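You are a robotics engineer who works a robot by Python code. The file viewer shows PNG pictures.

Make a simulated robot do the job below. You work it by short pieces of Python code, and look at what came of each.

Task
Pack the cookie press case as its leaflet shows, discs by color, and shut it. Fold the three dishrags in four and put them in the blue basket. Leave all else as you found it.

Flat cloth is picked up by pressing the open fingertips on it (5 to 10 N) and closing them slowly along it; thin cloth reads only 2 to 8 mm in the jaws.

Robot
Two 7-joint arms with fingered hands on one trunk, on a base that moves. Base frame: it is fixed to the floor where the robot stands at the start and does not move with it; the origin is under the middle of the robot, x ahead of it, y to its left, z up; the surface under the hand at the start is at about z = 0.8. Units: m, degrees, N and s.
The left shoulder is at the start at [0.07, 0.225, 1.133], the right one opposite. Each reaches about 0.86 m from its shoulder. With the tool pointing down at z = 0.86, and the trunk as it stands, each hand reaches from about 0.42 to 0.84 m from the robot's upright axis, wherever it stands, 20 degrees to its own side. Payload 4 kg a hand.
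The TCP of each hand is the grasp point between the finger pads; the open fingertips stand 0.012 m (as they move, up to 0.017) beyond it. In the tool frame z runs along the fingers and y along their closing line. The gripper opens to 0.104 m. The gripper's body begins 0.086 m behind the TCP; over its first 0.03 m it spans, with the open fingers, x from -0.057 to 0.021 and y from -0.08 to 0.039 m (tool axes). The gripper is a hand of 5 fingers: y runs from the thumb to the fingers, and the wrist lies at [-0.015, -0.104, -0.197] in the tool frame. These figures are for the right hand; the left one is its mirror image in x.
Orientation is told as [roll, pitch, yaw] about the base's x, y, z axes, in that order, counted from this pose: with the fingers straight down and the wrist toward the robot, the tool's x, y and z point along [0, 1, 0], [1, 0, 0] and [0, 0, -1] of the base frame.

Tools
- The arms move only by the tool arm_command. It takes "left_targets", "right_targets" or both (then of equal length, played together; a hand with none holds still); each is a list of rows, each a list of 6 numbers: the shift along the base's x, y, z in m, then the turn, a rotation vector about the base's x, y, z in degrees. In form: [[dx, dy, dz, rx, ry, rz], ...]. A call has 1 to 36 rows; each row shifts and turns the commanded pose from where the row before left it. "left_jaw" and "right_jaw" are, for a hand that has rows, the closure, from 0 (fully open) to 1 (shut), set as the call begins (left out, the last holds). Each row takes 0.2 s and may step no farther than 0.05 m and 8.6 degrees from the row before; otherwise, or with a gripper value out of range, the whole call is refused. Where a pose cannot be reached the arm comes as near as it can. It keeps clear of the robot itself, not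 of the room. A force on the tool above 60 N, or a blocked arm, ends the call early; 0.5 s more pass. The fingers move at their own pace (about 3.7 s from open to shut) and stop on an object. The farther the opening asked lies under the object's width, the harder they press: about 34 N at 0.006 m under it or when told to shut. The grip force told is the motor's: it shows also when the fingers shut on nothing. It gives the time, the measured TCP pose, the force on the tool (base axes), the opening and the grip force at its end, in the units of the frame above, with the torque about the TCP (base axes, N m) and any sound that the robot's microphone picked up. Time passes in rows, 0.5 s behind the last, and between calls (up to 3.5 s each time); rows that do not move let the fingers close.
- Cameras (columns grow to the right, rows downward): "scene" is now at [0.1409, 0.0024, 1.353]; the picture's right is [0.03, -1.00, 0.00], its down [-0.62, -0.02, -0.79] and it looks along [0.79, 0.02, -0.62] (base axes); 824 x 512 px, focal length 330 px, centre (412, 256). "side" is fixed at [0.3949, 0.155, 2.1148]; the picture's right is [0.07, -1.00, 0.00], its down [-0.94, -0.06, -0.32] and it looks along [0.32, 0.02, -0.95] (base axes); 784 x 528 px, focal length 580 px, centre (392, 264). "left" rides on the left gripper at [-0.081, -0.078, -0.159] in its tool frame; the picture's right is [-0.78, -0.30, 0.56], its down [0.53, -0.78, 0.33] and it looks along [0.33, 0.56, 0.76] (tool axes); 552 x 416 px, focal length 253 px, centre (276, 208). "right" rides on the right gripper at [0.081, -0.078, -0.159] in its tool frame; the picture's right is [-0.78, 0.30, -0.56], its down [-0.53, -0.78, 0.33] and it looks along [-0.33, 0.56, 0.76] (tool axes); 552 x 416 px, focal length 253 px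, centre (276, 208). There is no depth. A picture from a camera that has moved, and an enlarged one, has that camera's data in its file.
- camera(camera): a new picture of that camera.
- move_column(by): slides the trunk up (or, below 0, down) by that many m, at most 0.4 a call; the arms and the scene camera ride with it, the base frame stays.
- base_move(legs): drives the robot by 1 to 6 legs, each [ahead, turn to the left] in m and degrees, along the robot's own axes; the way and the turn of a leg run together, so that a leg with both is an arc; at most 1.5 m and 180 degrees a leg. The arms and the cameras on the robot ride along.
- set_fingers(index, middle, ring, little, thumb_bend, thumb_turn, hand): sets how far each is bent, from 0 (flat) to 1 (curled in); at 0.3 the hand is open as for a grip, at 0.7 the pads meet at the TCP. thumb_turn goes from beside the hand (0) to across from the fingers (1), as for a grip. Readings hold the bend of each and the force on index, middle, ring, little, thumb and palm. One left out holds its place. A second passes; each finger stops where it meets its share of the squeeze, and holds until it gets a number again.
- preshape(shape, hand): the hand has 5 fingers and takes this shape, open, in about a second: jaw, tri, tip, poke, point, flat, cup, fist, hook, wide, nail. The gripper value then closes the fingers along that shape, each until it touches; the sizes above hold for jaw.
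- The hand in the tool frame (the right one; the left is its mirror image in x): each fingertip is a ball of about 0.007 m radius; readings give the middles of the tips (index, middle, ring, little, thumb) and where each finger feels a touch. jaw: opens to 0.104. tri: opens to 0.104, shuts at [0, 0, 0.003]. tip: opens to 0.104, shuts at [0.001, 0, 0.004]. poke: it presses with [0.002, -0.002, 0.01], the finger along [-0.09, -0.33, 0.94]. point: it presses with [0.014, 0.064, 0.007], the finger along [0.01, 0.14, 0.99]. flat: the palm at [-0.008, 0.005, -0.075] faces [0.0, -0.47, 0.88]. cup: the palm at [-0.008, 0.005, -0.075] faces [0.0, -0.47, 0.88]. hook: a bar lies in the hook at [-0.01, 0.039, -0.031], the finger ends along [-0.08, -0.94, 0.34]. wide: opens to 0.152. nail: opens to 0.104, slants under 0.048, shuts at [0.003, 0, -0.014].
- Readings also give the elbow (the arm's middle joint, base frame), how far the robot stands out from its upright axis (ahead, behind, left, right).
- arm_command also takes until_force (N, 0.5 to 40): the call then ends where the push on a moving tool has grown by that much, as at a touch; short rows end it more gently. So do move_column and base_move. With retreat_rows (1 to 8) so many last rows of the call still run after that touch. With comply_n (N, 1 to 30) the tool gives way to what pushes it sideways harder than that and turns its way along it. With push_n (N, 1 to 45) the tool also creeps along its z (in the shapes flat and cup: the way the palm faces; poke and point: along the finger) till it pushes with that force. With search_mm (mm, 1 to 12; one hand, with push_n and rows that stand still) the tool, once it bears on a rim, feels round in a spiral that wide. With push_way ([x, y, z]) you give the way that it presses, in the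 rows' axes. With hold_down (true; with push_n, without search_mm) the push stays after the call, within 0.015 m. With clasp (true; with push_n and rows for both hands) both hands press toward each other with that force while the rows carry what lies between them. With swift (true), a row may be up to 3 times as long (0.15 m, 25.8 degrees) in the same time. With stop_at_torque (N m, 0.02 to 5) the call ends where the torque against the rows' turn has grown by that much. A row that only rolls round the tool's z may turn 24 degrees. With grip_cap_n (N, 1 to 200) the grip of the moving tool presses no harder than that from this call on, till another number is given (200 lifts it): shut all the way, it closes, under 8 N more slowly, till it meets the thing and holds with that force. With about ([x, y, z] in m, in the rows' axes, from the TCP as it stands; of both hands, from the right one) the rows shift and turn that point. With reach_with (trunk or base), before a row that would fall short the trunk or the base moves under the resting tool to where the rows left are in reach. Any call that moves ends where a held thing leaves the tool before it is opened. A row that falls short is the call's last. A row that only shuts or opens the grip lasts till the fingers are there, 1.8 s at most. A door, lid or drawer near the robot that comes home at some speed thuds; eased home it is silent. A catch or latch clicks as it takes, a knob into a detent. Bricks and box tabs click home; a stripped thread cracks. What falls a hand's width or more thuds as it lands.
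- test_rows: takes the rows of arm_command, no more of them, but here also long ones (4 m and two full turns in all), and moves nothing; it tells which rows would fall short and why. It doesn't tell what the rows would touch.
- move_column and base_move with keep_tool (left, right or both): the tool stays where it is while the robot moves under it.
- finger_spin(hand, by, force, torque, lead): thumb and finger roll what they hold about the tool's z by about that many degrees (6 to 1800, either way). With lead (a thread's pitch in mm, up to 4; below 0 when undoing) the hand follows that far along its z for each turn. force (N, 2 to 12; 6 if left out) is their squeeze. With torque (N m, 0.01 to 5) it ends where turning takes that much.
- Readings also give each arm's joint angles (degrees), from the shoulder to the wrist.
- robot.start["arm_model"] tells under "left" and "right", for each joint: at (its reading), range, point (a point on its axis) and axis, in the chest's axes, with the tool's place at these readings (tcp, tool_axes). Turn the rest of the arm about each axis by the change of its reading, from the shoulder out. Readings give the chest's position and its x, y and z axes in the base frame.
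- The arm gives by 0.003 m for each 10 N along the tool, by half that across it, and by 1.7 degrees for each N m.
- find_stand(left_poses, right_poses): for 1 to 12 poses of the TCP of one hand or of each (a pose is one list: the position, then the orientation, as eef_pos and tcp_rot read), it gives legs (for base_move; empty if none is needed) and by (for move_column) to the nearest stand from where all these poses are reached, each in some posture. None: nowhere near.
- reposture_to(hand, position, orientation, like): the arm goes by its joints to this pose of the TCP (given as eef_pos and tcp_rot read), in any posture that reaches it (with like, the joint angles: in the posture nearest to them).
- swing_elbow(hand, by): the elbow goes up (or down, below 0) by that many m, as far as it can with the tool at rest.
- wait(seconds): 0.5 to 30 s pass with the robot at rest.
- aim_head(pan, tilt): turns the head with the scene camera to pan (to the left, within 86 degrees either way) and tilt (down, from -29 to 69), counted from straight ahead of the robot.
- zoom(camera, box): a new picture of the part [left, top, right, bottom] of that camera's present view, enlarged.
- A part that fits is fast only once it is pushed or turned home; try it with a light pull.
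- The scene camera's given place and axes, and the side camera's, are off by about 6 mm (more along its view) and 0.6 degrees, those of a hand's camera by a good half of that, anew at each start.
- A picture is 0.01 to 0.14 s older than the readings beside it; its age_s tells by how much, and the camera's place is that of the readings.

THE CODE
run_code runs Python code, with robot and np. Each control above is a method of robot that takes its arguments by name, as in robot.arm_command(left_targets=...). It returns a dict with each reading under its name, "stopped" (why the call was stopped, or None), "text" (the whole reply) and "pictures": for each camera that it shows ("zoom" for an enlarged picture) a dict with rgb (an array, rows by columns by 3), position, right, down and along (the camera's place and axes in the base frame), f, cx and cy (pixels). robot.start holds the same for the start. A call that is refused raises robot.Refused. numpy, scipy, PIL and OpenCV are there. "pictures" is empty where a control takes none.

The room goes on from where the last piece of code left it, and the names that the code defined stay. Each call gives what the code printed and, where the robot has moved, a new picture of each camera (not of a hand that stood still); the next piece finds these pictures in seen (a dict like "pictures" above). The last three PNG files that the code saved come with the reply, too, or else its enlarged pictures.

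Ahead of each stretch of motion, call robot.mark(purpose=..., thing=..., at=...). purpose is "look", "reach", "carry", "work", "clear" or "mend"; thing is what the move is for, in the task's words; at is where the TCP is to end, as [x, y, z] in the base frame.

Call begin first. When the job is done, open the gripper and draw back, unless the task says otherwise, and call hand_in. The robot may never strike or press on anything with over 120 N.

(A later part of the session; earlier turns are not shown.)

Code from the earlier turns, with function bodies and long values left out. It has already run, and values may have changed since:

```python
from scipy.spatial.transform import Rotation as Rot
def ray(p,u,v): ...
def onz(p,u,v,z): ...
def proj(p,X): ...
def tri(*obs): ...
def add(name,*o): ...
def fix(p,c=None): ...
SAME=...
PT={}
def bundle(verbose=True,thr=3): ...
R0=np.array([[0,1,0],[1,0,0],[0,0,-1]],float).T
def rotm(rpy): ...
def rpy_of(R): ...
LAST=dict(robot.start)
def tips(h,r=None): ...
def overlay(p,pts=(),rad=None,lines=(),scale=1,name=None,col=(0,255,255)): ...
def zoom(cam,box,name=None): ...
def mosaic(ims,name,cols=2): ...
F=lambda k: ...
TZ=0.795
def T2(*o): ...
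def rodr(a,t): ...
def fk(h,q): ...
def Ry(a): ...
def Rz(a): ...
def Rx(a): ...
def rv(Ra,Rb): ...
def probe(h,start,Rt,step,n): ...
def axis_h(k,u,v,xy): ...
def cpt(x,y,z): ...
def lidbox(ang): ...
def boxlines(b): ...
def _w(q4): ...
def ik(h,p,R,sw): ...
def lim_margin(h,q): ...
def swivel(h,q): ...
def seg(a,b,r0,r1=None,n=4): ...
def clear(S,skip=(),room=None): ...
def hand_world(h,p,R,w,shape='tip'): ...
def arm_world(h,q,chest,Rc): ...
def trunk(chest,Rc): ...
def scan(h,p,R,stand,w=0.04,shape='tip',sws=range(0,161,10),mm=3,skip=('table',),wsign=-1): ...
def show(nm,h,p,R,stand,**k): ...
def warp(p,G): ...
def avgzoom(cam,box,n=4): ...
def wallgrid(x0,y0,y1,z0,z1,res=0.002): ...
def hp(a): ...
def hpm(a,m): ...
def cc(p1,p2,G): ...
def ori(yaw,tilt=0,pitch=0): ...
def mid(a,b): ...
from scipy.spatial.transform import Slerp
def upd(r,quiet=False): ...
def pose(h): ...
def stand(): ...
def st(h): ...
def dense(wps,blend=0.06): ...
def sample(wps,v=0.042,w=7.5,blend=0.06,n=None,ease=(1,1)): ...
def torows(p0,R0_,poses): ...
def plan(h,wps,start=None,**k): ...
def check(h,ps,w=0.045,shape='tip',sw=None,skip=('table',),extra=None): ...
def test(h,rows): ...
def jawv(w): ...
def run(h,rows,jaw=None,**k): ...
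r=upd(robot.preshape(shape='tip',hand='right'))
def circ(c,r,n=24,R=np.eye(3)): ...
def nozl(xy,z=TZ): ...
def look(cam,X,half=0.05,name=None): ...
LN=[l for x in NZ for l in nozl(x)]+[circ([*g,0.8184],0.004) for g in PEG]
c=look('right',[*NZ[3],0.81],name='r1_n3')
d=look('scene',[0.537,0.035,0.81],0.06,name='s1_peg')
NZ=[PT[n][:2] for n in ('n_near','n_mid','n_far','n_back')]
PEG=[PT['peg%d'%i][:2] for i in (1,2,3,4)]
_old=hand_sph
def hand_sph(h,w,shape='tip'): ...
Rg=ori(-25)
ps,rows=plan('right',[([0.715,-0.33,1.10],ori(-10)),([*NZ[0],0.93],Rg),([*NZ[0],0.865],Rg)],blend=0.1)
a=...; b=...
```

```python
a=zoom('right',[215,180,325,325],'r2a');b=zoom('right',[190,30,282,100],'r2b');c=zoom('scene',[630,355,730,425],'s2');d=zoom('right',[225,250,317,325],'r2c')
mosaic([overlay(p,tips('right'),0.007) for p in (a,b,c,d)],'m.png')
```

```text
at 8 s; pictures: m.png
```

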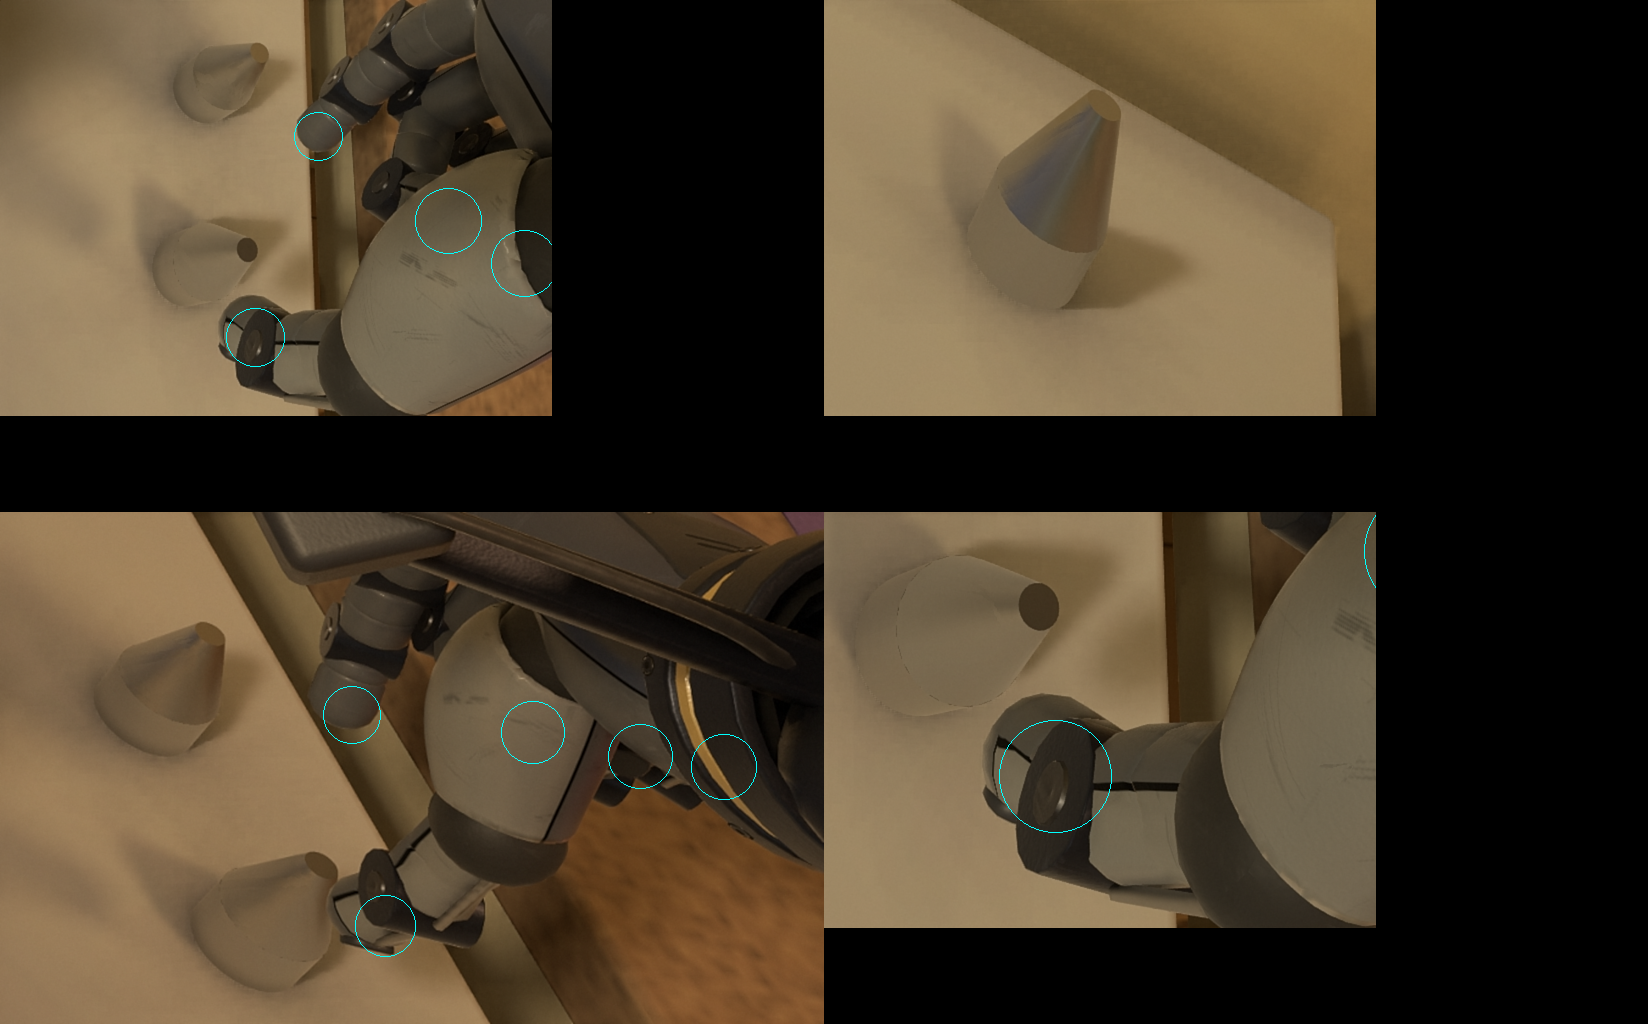

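```python
add('n_near',('r2a',247,249),('r2c',1039-824,606-512),('s2',321,864-512));add('n_mid',('r2a',259,53),('s2',209,633-512));add('n_far',('r2b',1104-824,105));add('tabBR',('r2b',1336-824,224))
bundle(False)
for n in ('n_near','n_mid','n_far','n_back','peg1','peg2','peg3','peg4','orFL','tabBR'): print(n,PT[n])
NZ=[PT[n][:2] for n in ('n_near','n_mid','n_far','n_back')];PEG=[PT['peg%d'%i][:2] for i in (1,2,3,4)]
p,R=pose('right')
for nm,o in (('thumb',(('r2c',221,244),('s2',363,396))),('index',(('r2a',319,131),('s2',349,194)))):
    X,e=T2(*o);print(nm,R.T@(X-p),e)
print(R.T@(PT['n_near']-p))
```

```text
rms 0.49736096398293866
scene [ 0.002   0.0025 -0.0082 -0.4133  0.2763 -0.5089]
side [-0.0013  0.0023  0.001   0.1043  0.0257 -0.0541]
left [ 0.0011  0.0003 -0.0047  0.4003 -0.0212  0.0496]
right [-0.0028 -0.0031 -0.0005 -0.086  -0.1414  0.1029]
n_near [ 0.674  -0.4549  0.8394]
n_mid [ 0.7372 -0.4618  0.8394]
n_far [ 0.9185 -0.4337  0.8393]
n_back [ 0.9584 -0.1404  0.8394]
peg1 [0.5377 0.1131 0.8207]
peg2 [0.5362 0.0612 0.8206]
peg3 [0.5341 0.0092 0.8207]
peg4 [ 0.5325 -0.0429  0.8207]
orFL [0.3809 0.4754 0.7983]
tabBR [ 0.9829 -0.5188  0.7981]
thumb [ 0.0021 -0.0284  0.0038] [0.0003 0.0003]
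index [-0.0025  0.0351  0.0099] [0.0006 0.0006]
[-0.0002 -0.0026  0.0251]
at 8 s; pictures: none, as the robot has not moved
```

```python
TZ=0.798;FZ=0.8053
GZ=TZ+0.014
ps,rows=plan('right',[([*NZ[0],GZ+0.02],Rg),([*NZ[0],GZ],Rg)],v=0.015)
run('right',rows)
run('right',[[0]*6]*6,jaw=1.0,grip_cap_n=12)
print(LAST['right_fingertips']);print(LAST['text'])
a=look('right',[*NZ[0],0.82],0.04,name='r3');b=look('scene',[*NZ[0],0.82],0.05)
mosaic([overlay(p,tips('right'),0.007,lines=nozl(NZ[0],TZ)) for p in (a,b)],'m.png')
```

```text
right p [0.6748, -0.4546, 0.8119] rot [0.0, 0.0, -24.9] F [-0.4, 2.6, -1.2] w 0.0461 g 0.1 ff [0.2, 0.1, 0.0, 0.0, 0.1, 0.0] 
   q [62.4, 86.1, -95.6, 114.3, 30.0, -47.9, 83.6] sw 109 t 9.3 stand [0.2311, -0.0001, 0.0, 1.186]
right p [0.6748, -0.4546, 0.8122] rot [0.0, 0.0, -24.9] F [-0.1, 2.7, -1.5] w 0.0205 g 12.5 ff [10.4, 0.0, 0.1, 0.1, 10.4, 0.0] 
   q [62.4, 86.1, -95.6, 114.3, 30.0, -47.9, 83.6] sw 109 t 12.2 stand [0.231, -0.0001, 0.0, 1.186]
[[0.0002, 0.0173, 0.0039], [-0.0094, -0.0032, -0.0588], [-0.0251, -0.0065, -0.0647], [-0.0358, -0.0069, -0.0702], [-0.0004, -0.0167, 0.0015]]
time: 12.2
left_eef_pos: [0.6576, 0.2414, 1.0731]
left_tcp_rot: [0.0, 0.0, 0.0]
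left_force: [0.1, 1.0, -1.9]
left_mean force: [0.06, 1.0, -1.9]
left_ft_torque: [-0.1, -0.09, -0.06]
left_width: 0.1037
left_gripper_force: 0.1
left_shape: jaw
left_bend: [0.3, 0.3, 0.3, 0.3, 0.3, 0.97]
left_finger forces: [0.0, 0.1, 0.0, 0.0, 0.0, 0.0]
left_fingertips: [[-0.0061, 0.0583, 0.0026], [0.0109, 0.059, 0.0038], [0.0268, 0.06, 0.0005], [0.0432, 0.0574, -0.0186], [0.0005, -0.0589, 0.0023]]
left_joint angles: [58.0, 59.3, -32.3, 137.9, 64.7, -105.6, 58.5]
left_elbow: [0.46, 0.503, 1.106]
right_eef_pos: [0.6748, -0.4546, 0.8122]
right_tcp_rot: [0.0, 0.0, -24.9]
right_force: [-0.1, 2.7, -1.5]
right_mean force: [-0.2, 2.58, -1.52]
right_ft_torque: [-0.51, -0.16, -0.23]
right_width: 0.0205
right_gripper_force: 12.5
right_shape: tip
right_bend: [0.62, 1.0, 1.0, 1.0, 0.63, 1.0]
right_finger forces: [10.4, 0.0, 0.1, 0.1, 10.4, 0.0]
right_fingertips: [[0.0002, 0.0173, 0.0039], [-0.0094, -0.0032, -0.0588], [-0.0251, -0.0065, -0.0647], [-0.0358, -0.0069, -0.0702], [-0.0004, -0.0167, 0.0015]]
right_touch: [[-0.0002, 0.0129, 0.0039], -, -, -, [0.0007, -0.0115, 0.0038]]
right_joint angles: [62.4, 86.1, -95.6, 114.3, 30.0, -47.9, 83.6]
right_elbow: [0.337, -0.553, 1.165]
right joints allow a turn about the tool's z of: [120.0, -30.0]
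trunk travel left (down, up): [-0.681, 0.259]
robot x, y, heading: [0.2344, 0.0031, 0.0]
stands out: [0.5, 0.27, 0.58, 0.62]
chest position: [0.231, -0.0001, 1.186]
chest axes: [[1.0, -0.0001, -0.0001], [0.0001, 1.0, 0.0001], [0.0001, -0.0001, 1.0]]
head pan, tilt: [1.5, 38.2]
at 12 s; pictures: scene, right, side, m.png
```

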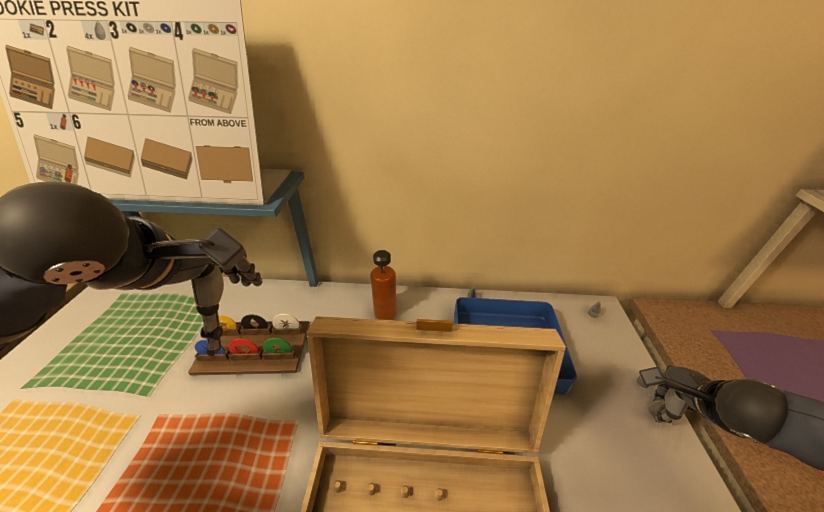

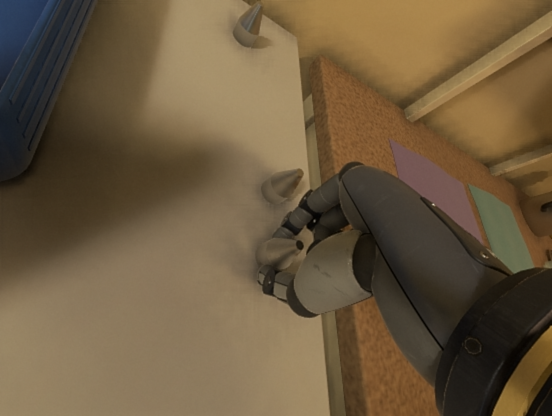

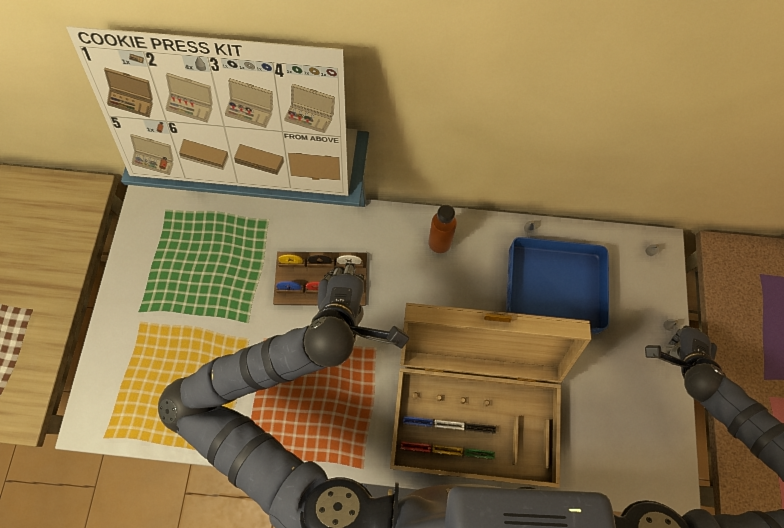

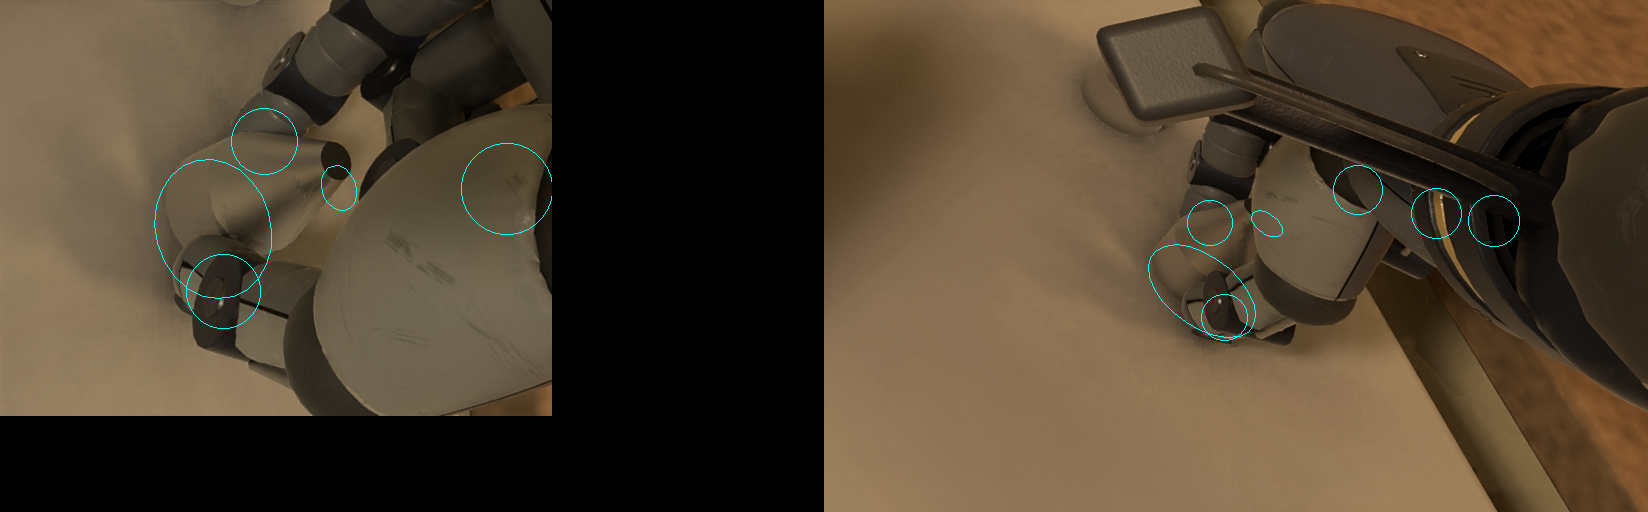

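```python
Rp=ori(0)
ps,rows=plan('right',[([0.67,-0.45,0.90],Rg),([0.525,-0.27,0.92],ori(-8)),([0.528,0.10,0.905],Rp),([PEG[0][0]-0.002,PEG[0][1],0.862],Rp)],blend=0.08)
check('right',ps,w=0.025,sw=(70,90,110))
if test('right',rows):
    robot.mark(purpose="carry",thing="nozzle",at=[*PEG[0],FZ+0.014])
    run('right',rows)
    print(LAST['right_fingertips'],LAST['right_touch'])
    p,R=pose('right')
    a=look('right',p-[0,0,0.012],0.045,name='r4');b=look('scene',p,0.05,name='s4');c=look('left',p,0.05,name='l4');d=look('side',p,0.05,name='d4')
    mosaic([overlay(q,tips('right'),0.007,lines=nozl(p[:2],p[2]-0.014)+[circ([*g,0.8207],0.004) for g in PEG]) for q in (a,b,c,d)],'m.png')
```

```text
right 19 rows; hand (0.0291, 'lid', 3, 18) arm {70: (-9, 'reach', 12), 90: (-9, 'reach', 12), 110: (-9, 'reach', 12)}
test: right hand would fall short: row 6, 7, 8, 9, 10, 11, 12, 13, 14, 15, 16, 17 (row 6: joint 4 at its end (1 is at the shoulder); short by 0.021 m and 1.0 degrees; another posture of the arm reaches the last pose; with reach_with the robot looks for a place from which the rows are in reach)
at 12 s; pictures: scene, side
```

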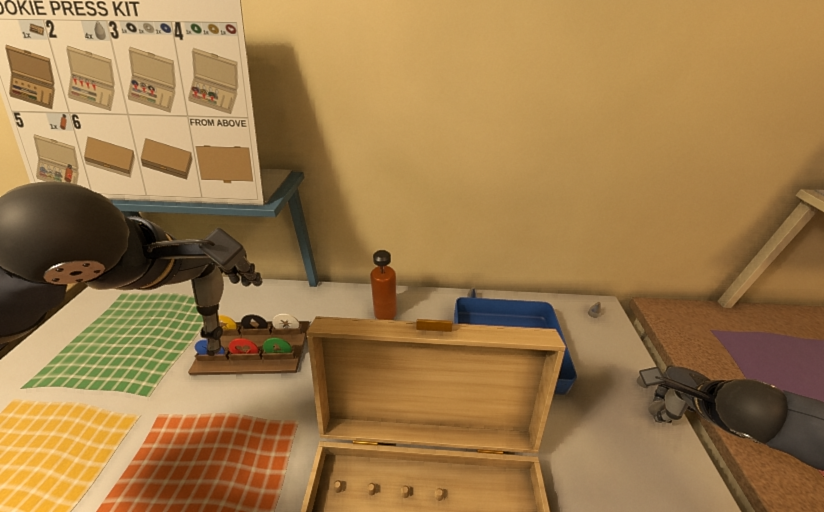

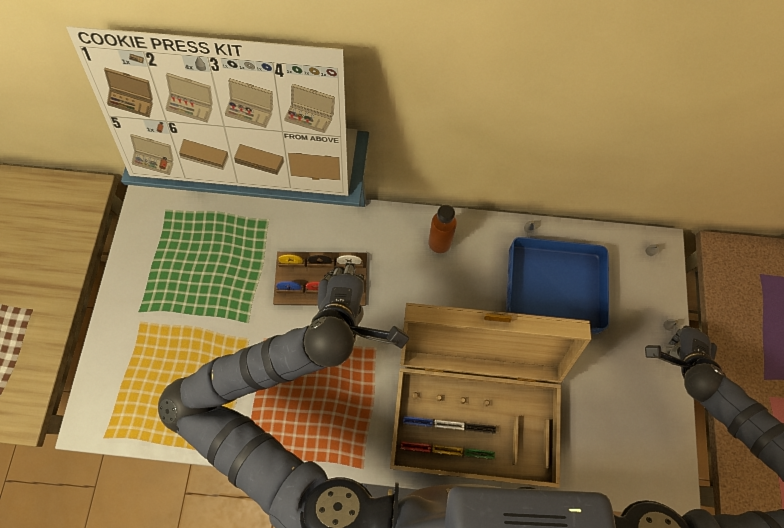

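```python
def check(h,ps,w=0.045,shape='tip',sw=None,skip=('table',),extra=None,S=None):
    S=S or stand();chest=np.array([S[0],S[1],S[3]]);Rc=Rz(S[2]);hb=(9,);ab={};q4=[];tb=(9,)
    sws=sw or (50,70,90)
    for i,(p,R) in enumerate(ps):
        H=hand_world(h,p,R,w,shape)
        t=clear(H,room=trunk(chest,Rc))
        if t[0]<tb[0]: tb=(t[0],i)
        if extra is not None: E=np.array(extra,float);E[:,:3]=E[:,:3]@R.T+p;H=np.vstack([H,E])
        c=clear(H,skip)
        if c[0]<hb[0]: hb=c+(i,)
        for s_ in sws:
            qs=ik(h,Rc.T@(p-chest),Rc.T@R,s_)
            if not qs: ab[s_]=(-9,'reach',i);continue
            q4.append(qs[0][3]);c=clear(arm_world(h,qs[0],chest,Rc))
            if c[0]<ab.get(s_,(9,))[0]: ab[s_]=c[:2]+(i,)
    print(h,len(ps),'rows; hand',hb,'self',tb,'arm',ab,'q4 %.0f..%.0f'%(min(q4),max(q4)) if q4 else '')
NOZ=[[0,0,0.002,0.013]]
for cz in (1.246,1.266):
  S=[0.231,0,0,cz];print(cz)
  for yaw in (20,35,50):
    s=(pose('right')[0]+[0,0,cz-1.186],Rg)
    ps,rows=plan('right',[([0.55,-0.33,0.872],ori(yaw)),([0.535,-0.2,0.87],ori(yaw)),([0.535,-0.06,0.868],ori(yaw)),([PEG[0][0]-0.002,PEG[0][1],0.862],Rp)],blend=0.08,start=s)
    check('right',ps,w=0.025,sw=(70,90,110),S=S,extra=NOZ)
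  show('n2',"right",[*NZ[2],GZ],ori(-20),S)
  for y,t in ((30,0),(45,0),(45,10),(60,5),(60,15)): show('n3 %d %d'%(y,t),"right",[*NZ[3],GZ],ori(y,t),S)
  for y in (0,20):
    for i in (0,3): show('p%d %d'%(i,y),"right",[*PEG[i],FZ+0.014],ori(y),S,w=0.035)
```

```text
1.246
right 19 rows; hand (0.0216, 'lid', 21, 10) self (0.0287, 18) arm {70: (0.0166, 'lid', 17), 90: (0.0529, 'lid', 15), 110: (0.0962, 'lid', 14)} q4 111..146
right 22 rows; hand (0.0137, 'lid', 21, 12) self (0.0287, 21) arm {70: (0.0166, 'lid', 20), 90: (0.0527, 'lid', 18), 110: (0.095, 'lid', 16)} q4 111..144
right 26 rows; hand (0.0082, 'lid', 21, 14) self (0.0287, 25) arm {70: (0.0165, 'lid', 23), 90: (0.052, 'lid', 22), 110: (0.0925, 'lid', 19)} q4 111..141
n2 hand (0.0376, 'wall', 3) self 0.4892 0:84 10:100 20:116 30:130 40:142 50:146 60:146 70:146 80:146 90:146 100:146 110:146 120:146 130:146 140:146 q4=50
n3 30 0 hand (-0.0049, 'bkB', 29) self 0.463 0:-39 10:-30 20:-21 30:-12 40:-4 50:5 60:13 70:20 80:26 90:31 100:36 110:41 120:45 130:48 140:51 q4=35
n3 45 0 hand (-0.0075, 'wall', 24) self 0.4587 0:1 10:2 20:4 30:6 40:9 50:11 60:14 70:16 80:19 90:21 100:23 110:25 120:27 q4=15
n3 45 10 hand (-0.0039, 'bkB', 29) self 0.4417 0:-43 10:-33 20:-24 30:-14 40:-5 50:4 60:11 70:18 80:24 90:30 100:36 110:40 120:45 130:48 140:51 q4=38
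n3 60 5 hand (-0.0028, 'wall', 24) self 0.452  
n3 60 15 hand (-0.0, 'bkB', 29) self 0.4324 0:-35 10:-26 20:-17 30:-8 40:0 50:8 60:16 70:22 80:28 90:33 100:38 110:42 120:46 130:48 q4=35
p0 0 hand (0.0066, 'cB', 2) self 0.0366 0:25 10:31 20:36 30:36 40:36 50:36 60:36 70:24 80:22 90:36 100:36 q4=106
p3 0 hand (0.0066, 'cB', 2) self 0.0318 0:12 10:16 20:21 30:26 40:31 50:31 60:31 70:31 80:31 90:31 100:31 110:31 q4=129
p0 20 hand (0.0061, 'cL', 2) self 0.0472 0:29 10:36 20:43 30:47 40:47 50:47 60:42 70:22 80:16 90:36 100:47 110:47 120:47 q4=111
p3 20 hand (0.0106, 'cB', 2) self 0.0423 0:12 10:17 20:22 30:29 40:35 50:40 60:42 70:42 80:42 90:42 100:42 110:42 q4=132
1.266
right 19 rows; hand (0.0216, 'lid', 21, 10) self (0.0291, 18) arm {70: (0.0263, 'lid', 17), 90: (0.0618, 'lid', 15), 110: (0.0999, 'lid', 14)} q4 109..142
right 22 rows; hand (0.0137, 'lid', 21, 12) self (0.0291, 21) arm {70: (0.0263, 'lid', 20), 90: (0.0616, 'lid', 18), 110: (0.0975, 'lid', 16)} q4 109..141
right 26 rows; hand (0.0082, 'lid', 21, 14) self (0.0291, 25) arm {70: (0.0265, 'lid', 23), 90: (0.0611, 'lid', 22), 110: (0.0951, 'lid', 19)} q4 109..138
n2 hand (0.0376, 'wall', 3) self 0.491 0:86 10:100 20:114 30:127 40:138 50:146 60:146 70:146 80:146 90:146 100:146 110:146 120:146 130:146 140:146 q4=46
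n3 30 0 hand (-0.0049, 'bkB', 29) self 0.466 0:-26 10:-21 20:-16 30:-9 40:-2 50:5 60:12 70:18 80:24 90:28 100:33 110:37 120:40 130:43 q4=29
n3 45 0 hand (-0.0075, 'wall', 24) self 0.4618  
n3 45 10 hand (-0.0039, 'bkB', 29) self 0.4457 0:-33 10:-28 20:-21 30:-13 40:-5 50:3 60:10 70:16 80:22 90:28 100:33 110:37 120:41 130:45 q4=32
n3 60 5 hand (-0.0028, 'wall', 24) self 0.4554  
n3 60 15 hand (-0.0, 'bkB', 29) self 0.4368 0:-25 10:-20 20:-14 30:-7 40:0 50:7 60:14 70:20 80:25 90:29 100:34 110:37 120:41 q4=29
p0 0 hand (0.0066, 'cB', 2) self 0.0461 0:37 10:42 20:46 30:46 40:46 50:46 60:46 70:32 80:33 90:46 100:46 q4=103
p3 0 hand (0.0066, 'cB', 2) self 0.0418 0:25 10:29 20:32 30:36 40:40 50:41 60:41 70:41 80:41 90:41 100:41 110:41 q4=126
p0 20 hand (0.0061, 'cL', 2) self 0.0557 0:40 10:46 20:52 30:55 40:55 50:55 60:51 70:31 80:27 90:47 100:55 110:55 q4=108
p3 20 hand (0.0106, 'cB', 2) self 0.0513 0:25 10:29 20:33 30:38 40:43 50:48 60:51 70:51 80:51 90:51 100:51 110:51 q4=128
at 12 s; pictures: none, as the robot has not moved
```

```python
robot.mark(purpose="carry",thing="nozzle",at=[*PEG[0],FZ+0.014])
upd(robot.move_column(by=0.078));st('right')
Rp=ori(10)
def carry_path(peg,Rend,Rmid=None,z=0.868,pre=()):
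    Rmid=ori(18) if Rmid is None else Rmid
    return list(pre)+[([0.545,-0.32,z+0.002],Rmid),([0.535,-0.2,z],Rmid),([peg[0]-0.001,peg[1],z-0.006],Rend)]
ps,rows=plan('right',carry_path(PEG[0],Rp),blend=0.08)
check('right',ps,w=0.025,sw=(70,90,110),extra=NOZ)
if test('right',rows):
    run('right',rows)
    print(LAST['right_fingertips'],LAST['right_touch'])
    p,R=pose('right')
    a=look('right',p-[0,0,0.012],0.045,name='r4');b=look('scene',p,0.05,name='s4');c=look('left',p,0.05,name='l4');d=look('side',p,0.05,name='d4')
    mosaic([overlay(q,tips('right'),0.007,lines=nozl(p[:2],p[2]-0.014)+[circ([*g,0.8207],0.004) for g in PEG]) for q in (a,b,c,d)],'m.png')
```

```text
right p [0.675, -0.455, 0.8888] rot [0.0, 0.0, -24.9] F [-0.5, -0.4, -1.5] w 0.0205 g 11.7 ff [10.4, 0.0, 0.1, 0.0, 10.4, 0.0] 
   q [60.6, 86.0, -93.9, 114.1, 29.9, -47.8, 83.6] sw 109 t 13.7 stand [0.2315, -0.0002, 0.0, 1.2643]
right 19 rows; hand (0.0192, 'cR', 48, 9) self (0.0336, 18) arm {70: (0.0243, 'lid', 17), 90: (0.0607, 'lid', 15), 110: (0.0978, 'lid', 13)} q4 112..143
test: every row is in reach
right p [0.5368, 0.1138, 0.8627] rot [-0.1, -0.2, 9.9] F [-1.3, -0.3, -1.1] w 0.0205 g 12.0 ff [10.3, 0.1, 0.1, 0.0, 10.3, 0.0] 
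   q [41.8, 1.7, -96.5, 111.9, 4.2, -103.7, 89.9] sw 51 t 18.0 stand [0.231, 0.0004, 0.0, 1.2639]
[[0.0002, 0.0173, 0.0039], [-0.0098, -0.0013, -0.0589], [-0.025, -0.0037, -0.0659], [-0.0363, -0.0045, -0.0698], [-0.0004, -0.0167, 0.0015]] [[-0.0005, 0.0128, 0.0038], None, None, None, [0.0003, -0.011, 0.0028]]
at 18 s; pictures: scene, right, left, side, m.png
```

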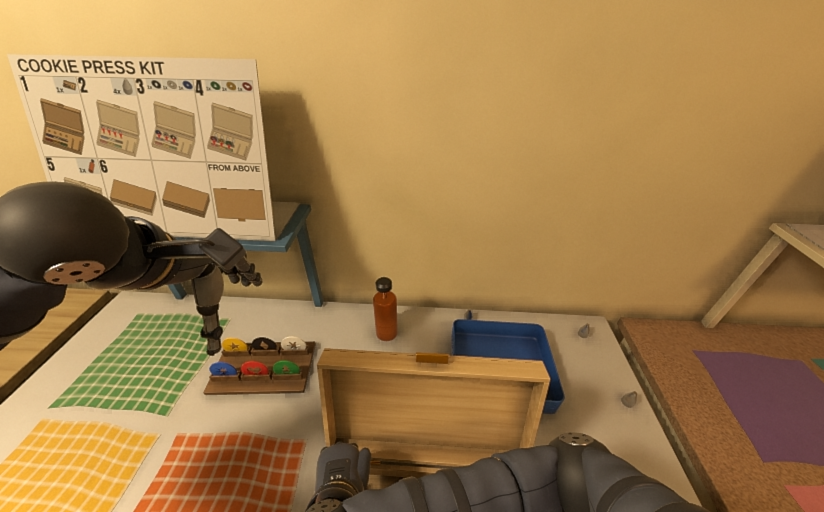

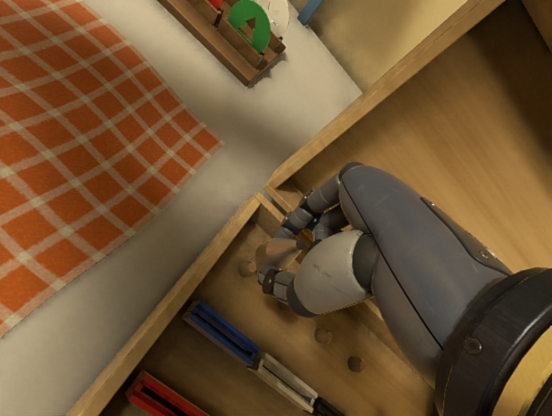

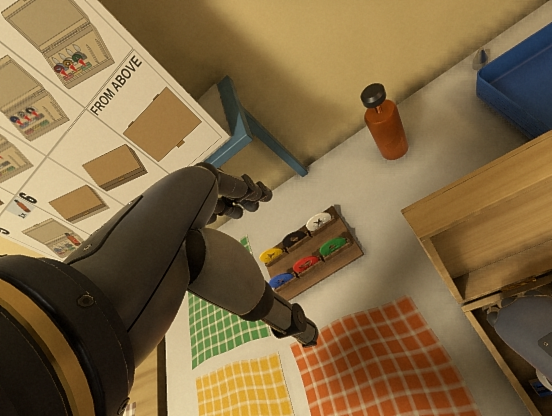

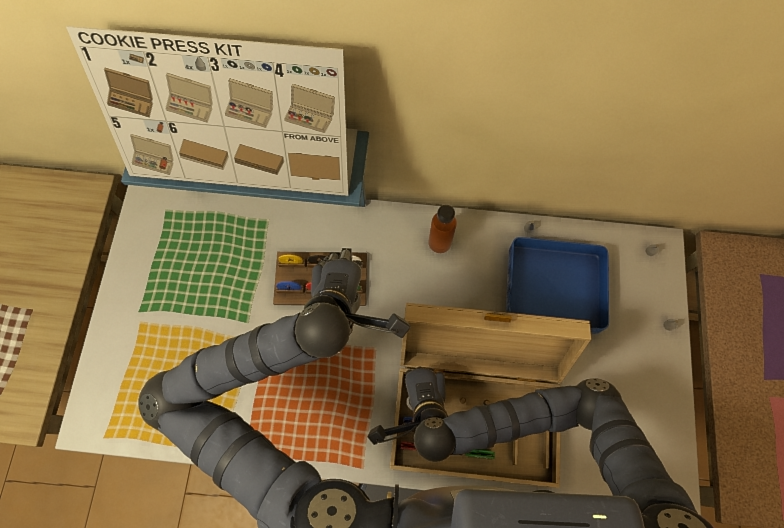

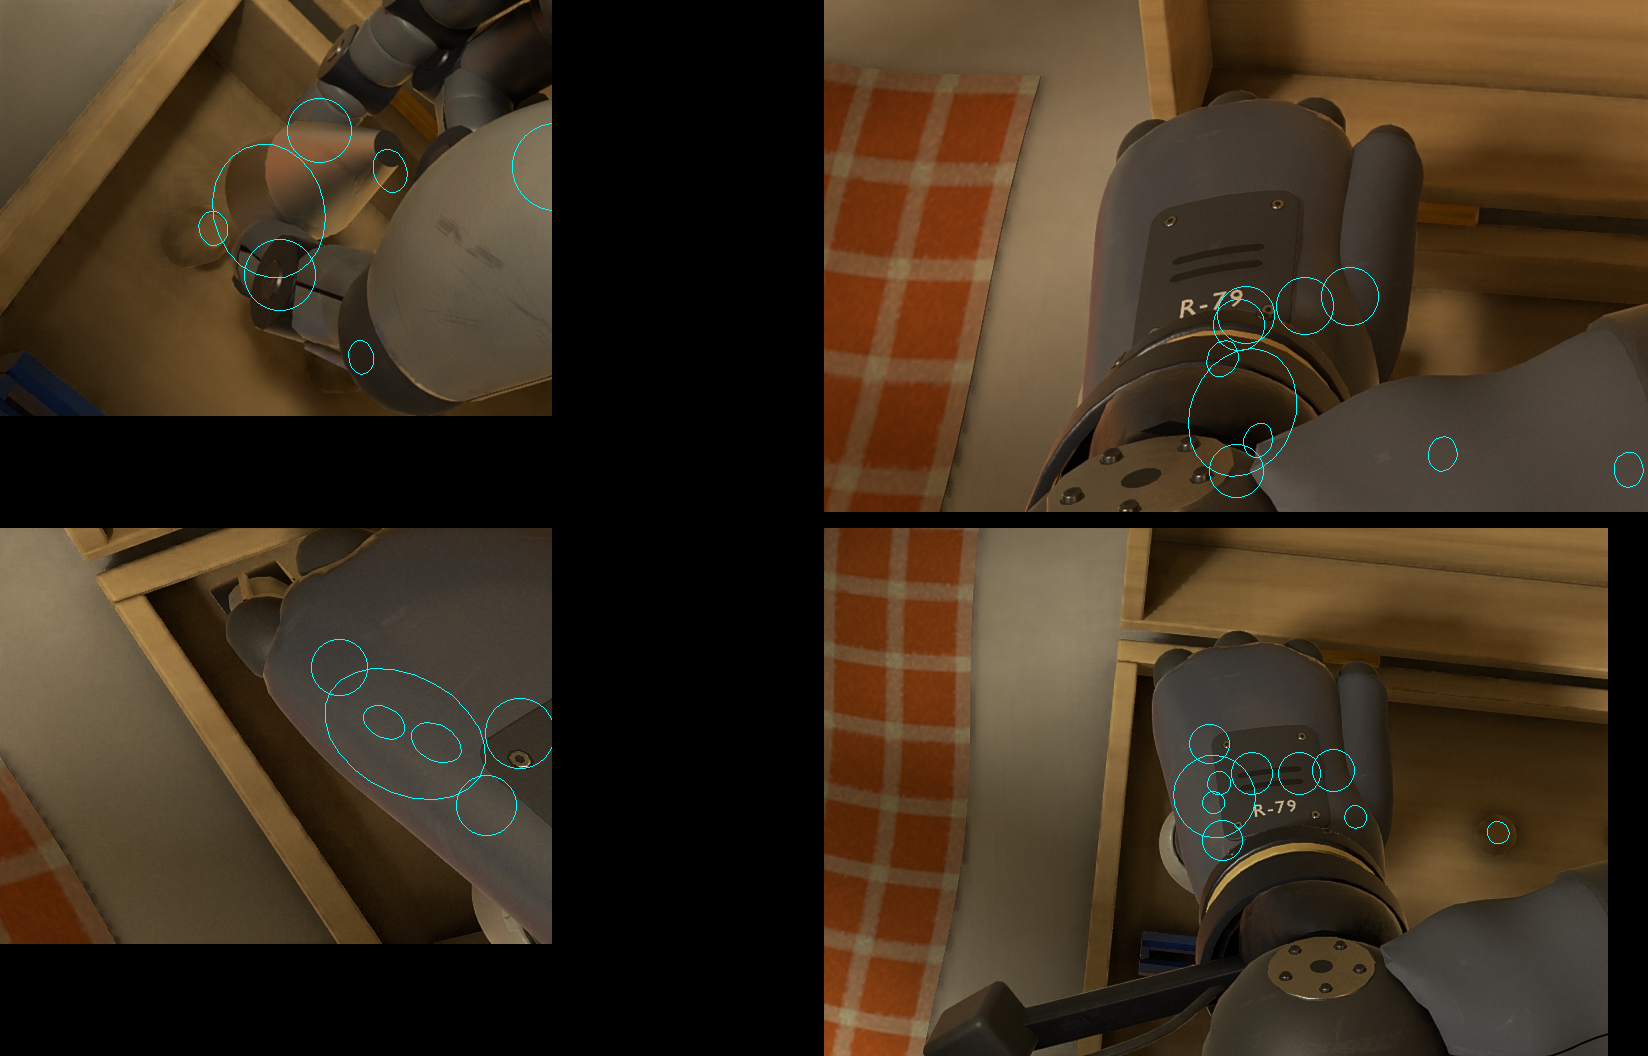

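```python
def jac(h,q):
    p,R,pts,ax=fk(h,q);return p,R,np.vstack([np.cross(ax,p-pts).T,ax.T])
def sim(h,q,ps,S,Wt=None,sub=3):
    chest=np.array([S[0],S[1],S[3]]);Rc=Rz(S[2]);q=np.array(q,float);out=[]
    Wi=np.diag(1/np.array(Wt if Wt is not None else np.ones(7)))
    for (pt,Rt) in ps:
        pt=Rc.T@(pt-chest);Rt=Rc.T@Rt
        for it in range(12):
            p,R,J=jac(h,q);e=np.concatenate([pt-p,np.radians(rv(R,Rt))])
            dq=Wi@J.T@np.linalg.solve(J@Wi@J.T+1e-5*np.eye(6),e);dq=np.degrees(dq);dq*=min(1,3/max(np.abs(dq).max(),1e-9));q=q+dq
        out.append(q.copy())
    return out
S1=[0.231,0,0,1.2643]
qs=sim('right',[60.6,86.0,-93.9,114.1,29.9,-47.8,83.6],ps,S1);print(qs[-1],[round(swivel('right',q)) for q in qs])
ps1=sample([(np.array([0.7338,-0.0768,1.1481]),R0),([0.715,-0.33,1.10],ori(-10)),([0.677,-0.4556,0.93],Rg),([0.677,-0.4556,0.865],Rg)],blend=0.1)
q1=sim('right',[104.9,32.8,-77.3,112.7,73.1,-97.3,76.8],ps1,[0.231,0,0,1.186]);print(q1[-1],swivel('right',q1[-1]))
def armclear(h,q,S=None):
    S=S or stand();return clear(arm_world(h,q,np.array([S[0],S[1],S[3]]),Rz(S[2])))
print('now',armclear('right',np.array(LAST['right_joint angles'])),LAST['right_elbow'])
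print([armclear('right',q)[0] for q in qs])
ps2,_=plan('right',[([PEG[0][0]-0.001,PEG[0][1],0.818],Rp)],v=0.01)
print([armclear('right',q)[0] for q in sim('right',LAST['right_joint angles'],ps2,stand())])
show('p0',"right",[*PEG[0],0.819],Rp,stand(),w=0.035)
```

```text
[  40.8852    2.0014  -95.777   111.8668    3.5604 -103.4387   88.9922] [110, 111, 113, 116, 118, 119, 120, 118, 112, 103, 92, 80, 70, 63, 58, 55, 52, 50, 50]
[ 74.1145  90.061  -98.3389 118.5085  39.2816 -52.8285  75.2612] 103.9518305369722
now (0.0586, 'lid', 7) [0.519, -0.215, 1.016]
[0.1926, 0.1922, 0.1935, 0.1965, 0.2001, 0.2017, 0.2001, 0.1878, 0.1729, 0.1616, 0.1571, 0.1567, 0.1458, 0.1291, 0.1085, 0.0895, 0.0735, 0.0635, 0.0616]
[0.0593, 0.0605, 0.0623, 0.064, 0.0658, 0.067, 0.0676]
p0 hand (0.0081, 'cB', 2) self 0.0486 0:37 10:43 20:47 30:48 40:48 50:48 60:46 70:29 80:28 90:48 100:48 110:48 q4=106
at 18 s; pictures: none, as the robot has not moved
```

```python
def check(h,ps,w=0.045,shape='tip',skip=('table',),extra=None,S=None,q0=None,ret=False):
    S=S or stand();chest=np.array([S[0],S[1],S[3]]);Rc=Rz(S[2]);hb=(9,);ab=(9,);tb=(9,);lm=(999,);err=0
    qs=sim(h,LAST[h+'_joint angles'] if q0 is None else q0,ps,S)
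    for i,((p,R),q) in enumerate(zip(ps,qs)):
        H=hand_world(h,p,R,w,shape);A=arm_world(h,q,chest,Rc)
        t=clear(np.vstack([H,A[8:]]),room=trunk(chest,Rc))
        if t[0]<tb[0]: tb=(t[0],i)
        if extra is not None: E=np.array(extra,float);E[:,:3]=E[:,:3]@R.T+p;H=np.vstack([H,E])
        c=clear(H,skip)
        if c[0]<hb[0]: hb=c+(i,)
        c=clear(A)
        if c[0]<ab[0]: ab=c+(i,)
        m=lim_margin(h,q)
        if m.min()<lm[0]: lm=(round(m.min()),'j%d'%(m.argmin()+1),i)
        err=max(err,np.linalg.norm(Rc@fk(h,q)[0]+chest-p))
    print(h,len(ps),'rows; hand',hb,'arm',ab,'self',tb,'lim',lm,'err %.4f'%err,'end sw %.0f'%swivel(h,qs[-1]),np.round(qs[-1]).tolist())
    return qs[-1]
ps,rows=plan('right',[([PEG[0][0]-0.001,PEG[0][1]-0.0003,0.842],Rp),([PEG[0][0]-0.001,PEG[0][1]-0.0003,0.8175],Rp)],v=0.006,blend=0.003)
run('right',rows,until_force=5)
p,R=pose('right')
a=look('right',p-[0,0,0.005],0.04,name='r4')
overlay(a,tips('right'),0.007,lines=nozl(PEG[0],FZ),name='m.png',scale=1.5)
```

```text
STOPPED: stopped in row 10 (right hand): the force on the tool changed by as much as was asked; the commanded pose now lies on the row's line, as far along as the tool got
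right p [0.536, 0.1119, 0.8201] rot [0.1, 0.1, 9.9] F [-1.7, 1.1, 1.3] w 0.0202 g 12.0 ff [11.3, 0.0, 0.0, 0.0, 11.3, 0.0] 
   q [39.5, 3.1, -99.3, 106.8, 1.6, -97.3, 91.8] sw 51 t 20.8 stand [0.2307, -0.0, 0.0, 1.264]
at 21 s; pictures: scene, right, side, m.png
```

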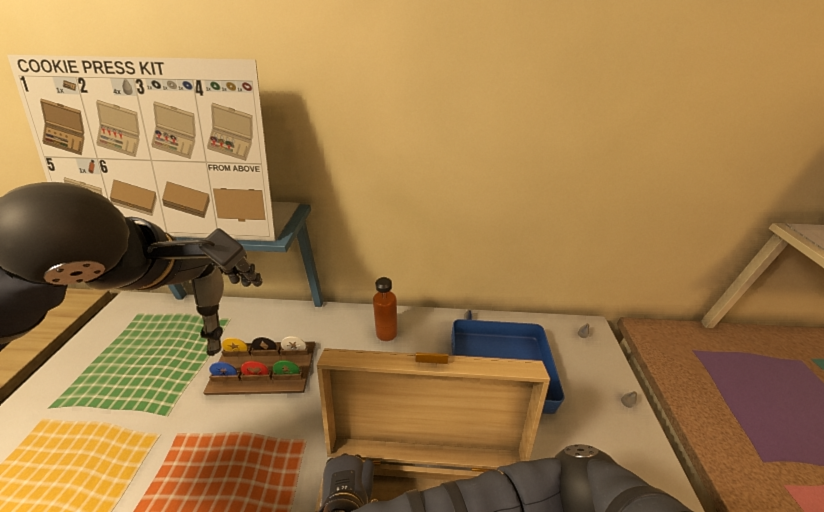

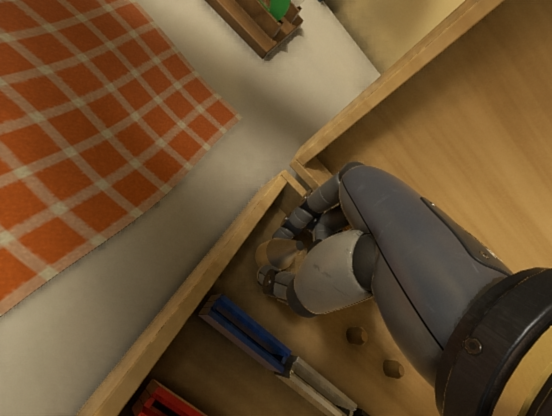

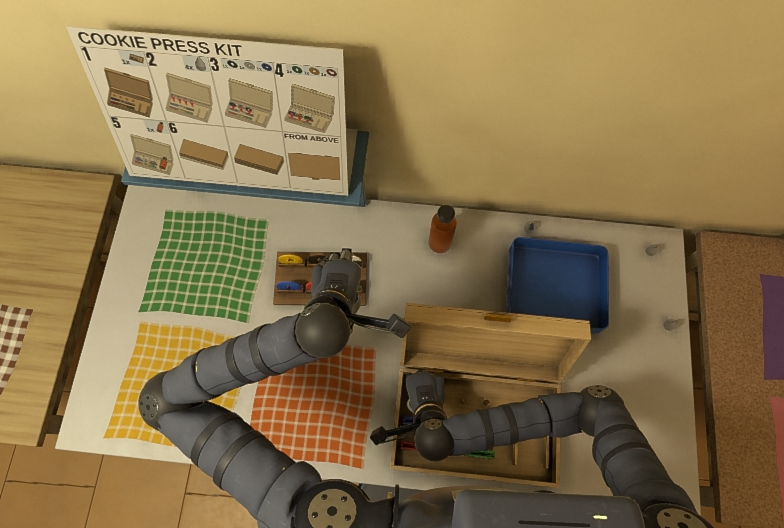

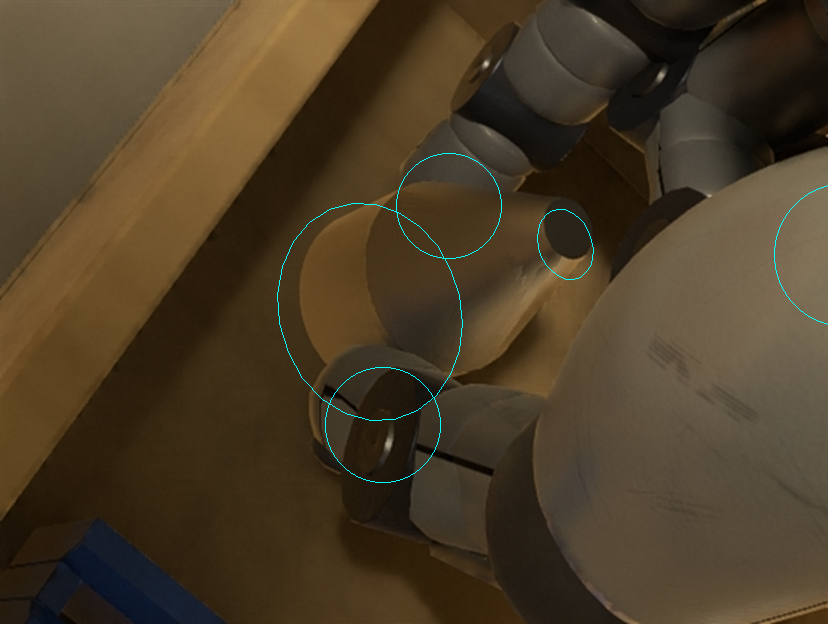

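```python
def release_up(h,w,dz,still=3,thing='nozzle',d=(0,0)):
    p,R=pose(h);e=p+[d[0],d[1],dz]
    ps,rows=plan(h,[(e,R)],v=0.02,ease=(1,0))
    robot.mark(purpose="clear",thing=thing,at=e.tolist())
    run(h,[[0]*6]*still+rows,jaw=jawv(w))
release_up('right',0.044,0.047)
p,R=pose('right');a=look('right',[*PEG[0],0.83],0.045);ia=overlay(a,lines=nozl(PEG[0],FZ))
Rg=ori(-15)
ps,rows=plan('right',[([0.532,-0.2,0.872],ori(16)),([0.55,-0.33,0.88],ori(10)),([*NZ[1],0.895],Rg),([*NZ[1],0.85],Rg)],blend=[0,0.08,0.08,0.04,0])
check('right',ps,w=0.044)
if test('right',rows):
    robot.mark(purpose="reach",thing="nozzle",at=[*NZ[1],GZ])
    run('right',rows)
    b=look('right',[*NZ[1],0.825],0.045,name='r5')
    mosaic([ia,overlay(b,tips('right'),0.007,lines=nozl(NZ[1],TZ))],'m.png')
```

```text
right p [0.5369, 0.1127, 0.8671] rot [0.1, 0.2, 9.9] F [-1.5, 0.9, 0.2] w 0.0458 g 0.1 ff [0.0, 0.1, 0.0, 0.1, 0.0, 0.0] 
   q [41.3, 2.0, -95.3, 112.6, 4.2, -104.2, 88.9] sw 50 t 23.5 stand [0.2311, 0.0002, 0.0, 1.2641]
right 19 rows; hand (0.0208, 'lid', 3, 8) arm (0.0624, 'lid', 7, 0) self (0.033, 5) lim (0, 'j4', 7) err 0.0000 end sw 109 [59.0, 76.0, -92.0, 97.0, 36.0, -36.0, 69.0]
test: every row is in reach
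right p [0.7365, -0.4619, 0.8494] rot [0.2, 0.1, -14.7] F [-0.7, 0.2, 0.6] w 0.0454 g 0.1 ff [0.0, 0.0, 0.1, 0.0, 0.2, 0.1] 
   q [59.0, 76.2, -92.7, 96.7, 36.8, -35.3, 68.1] sw 109 t 27.7 stand [0.231, -0.0, 0.0, 1.2637]
at 28 s; pictures: scene, right, side, m.png
```

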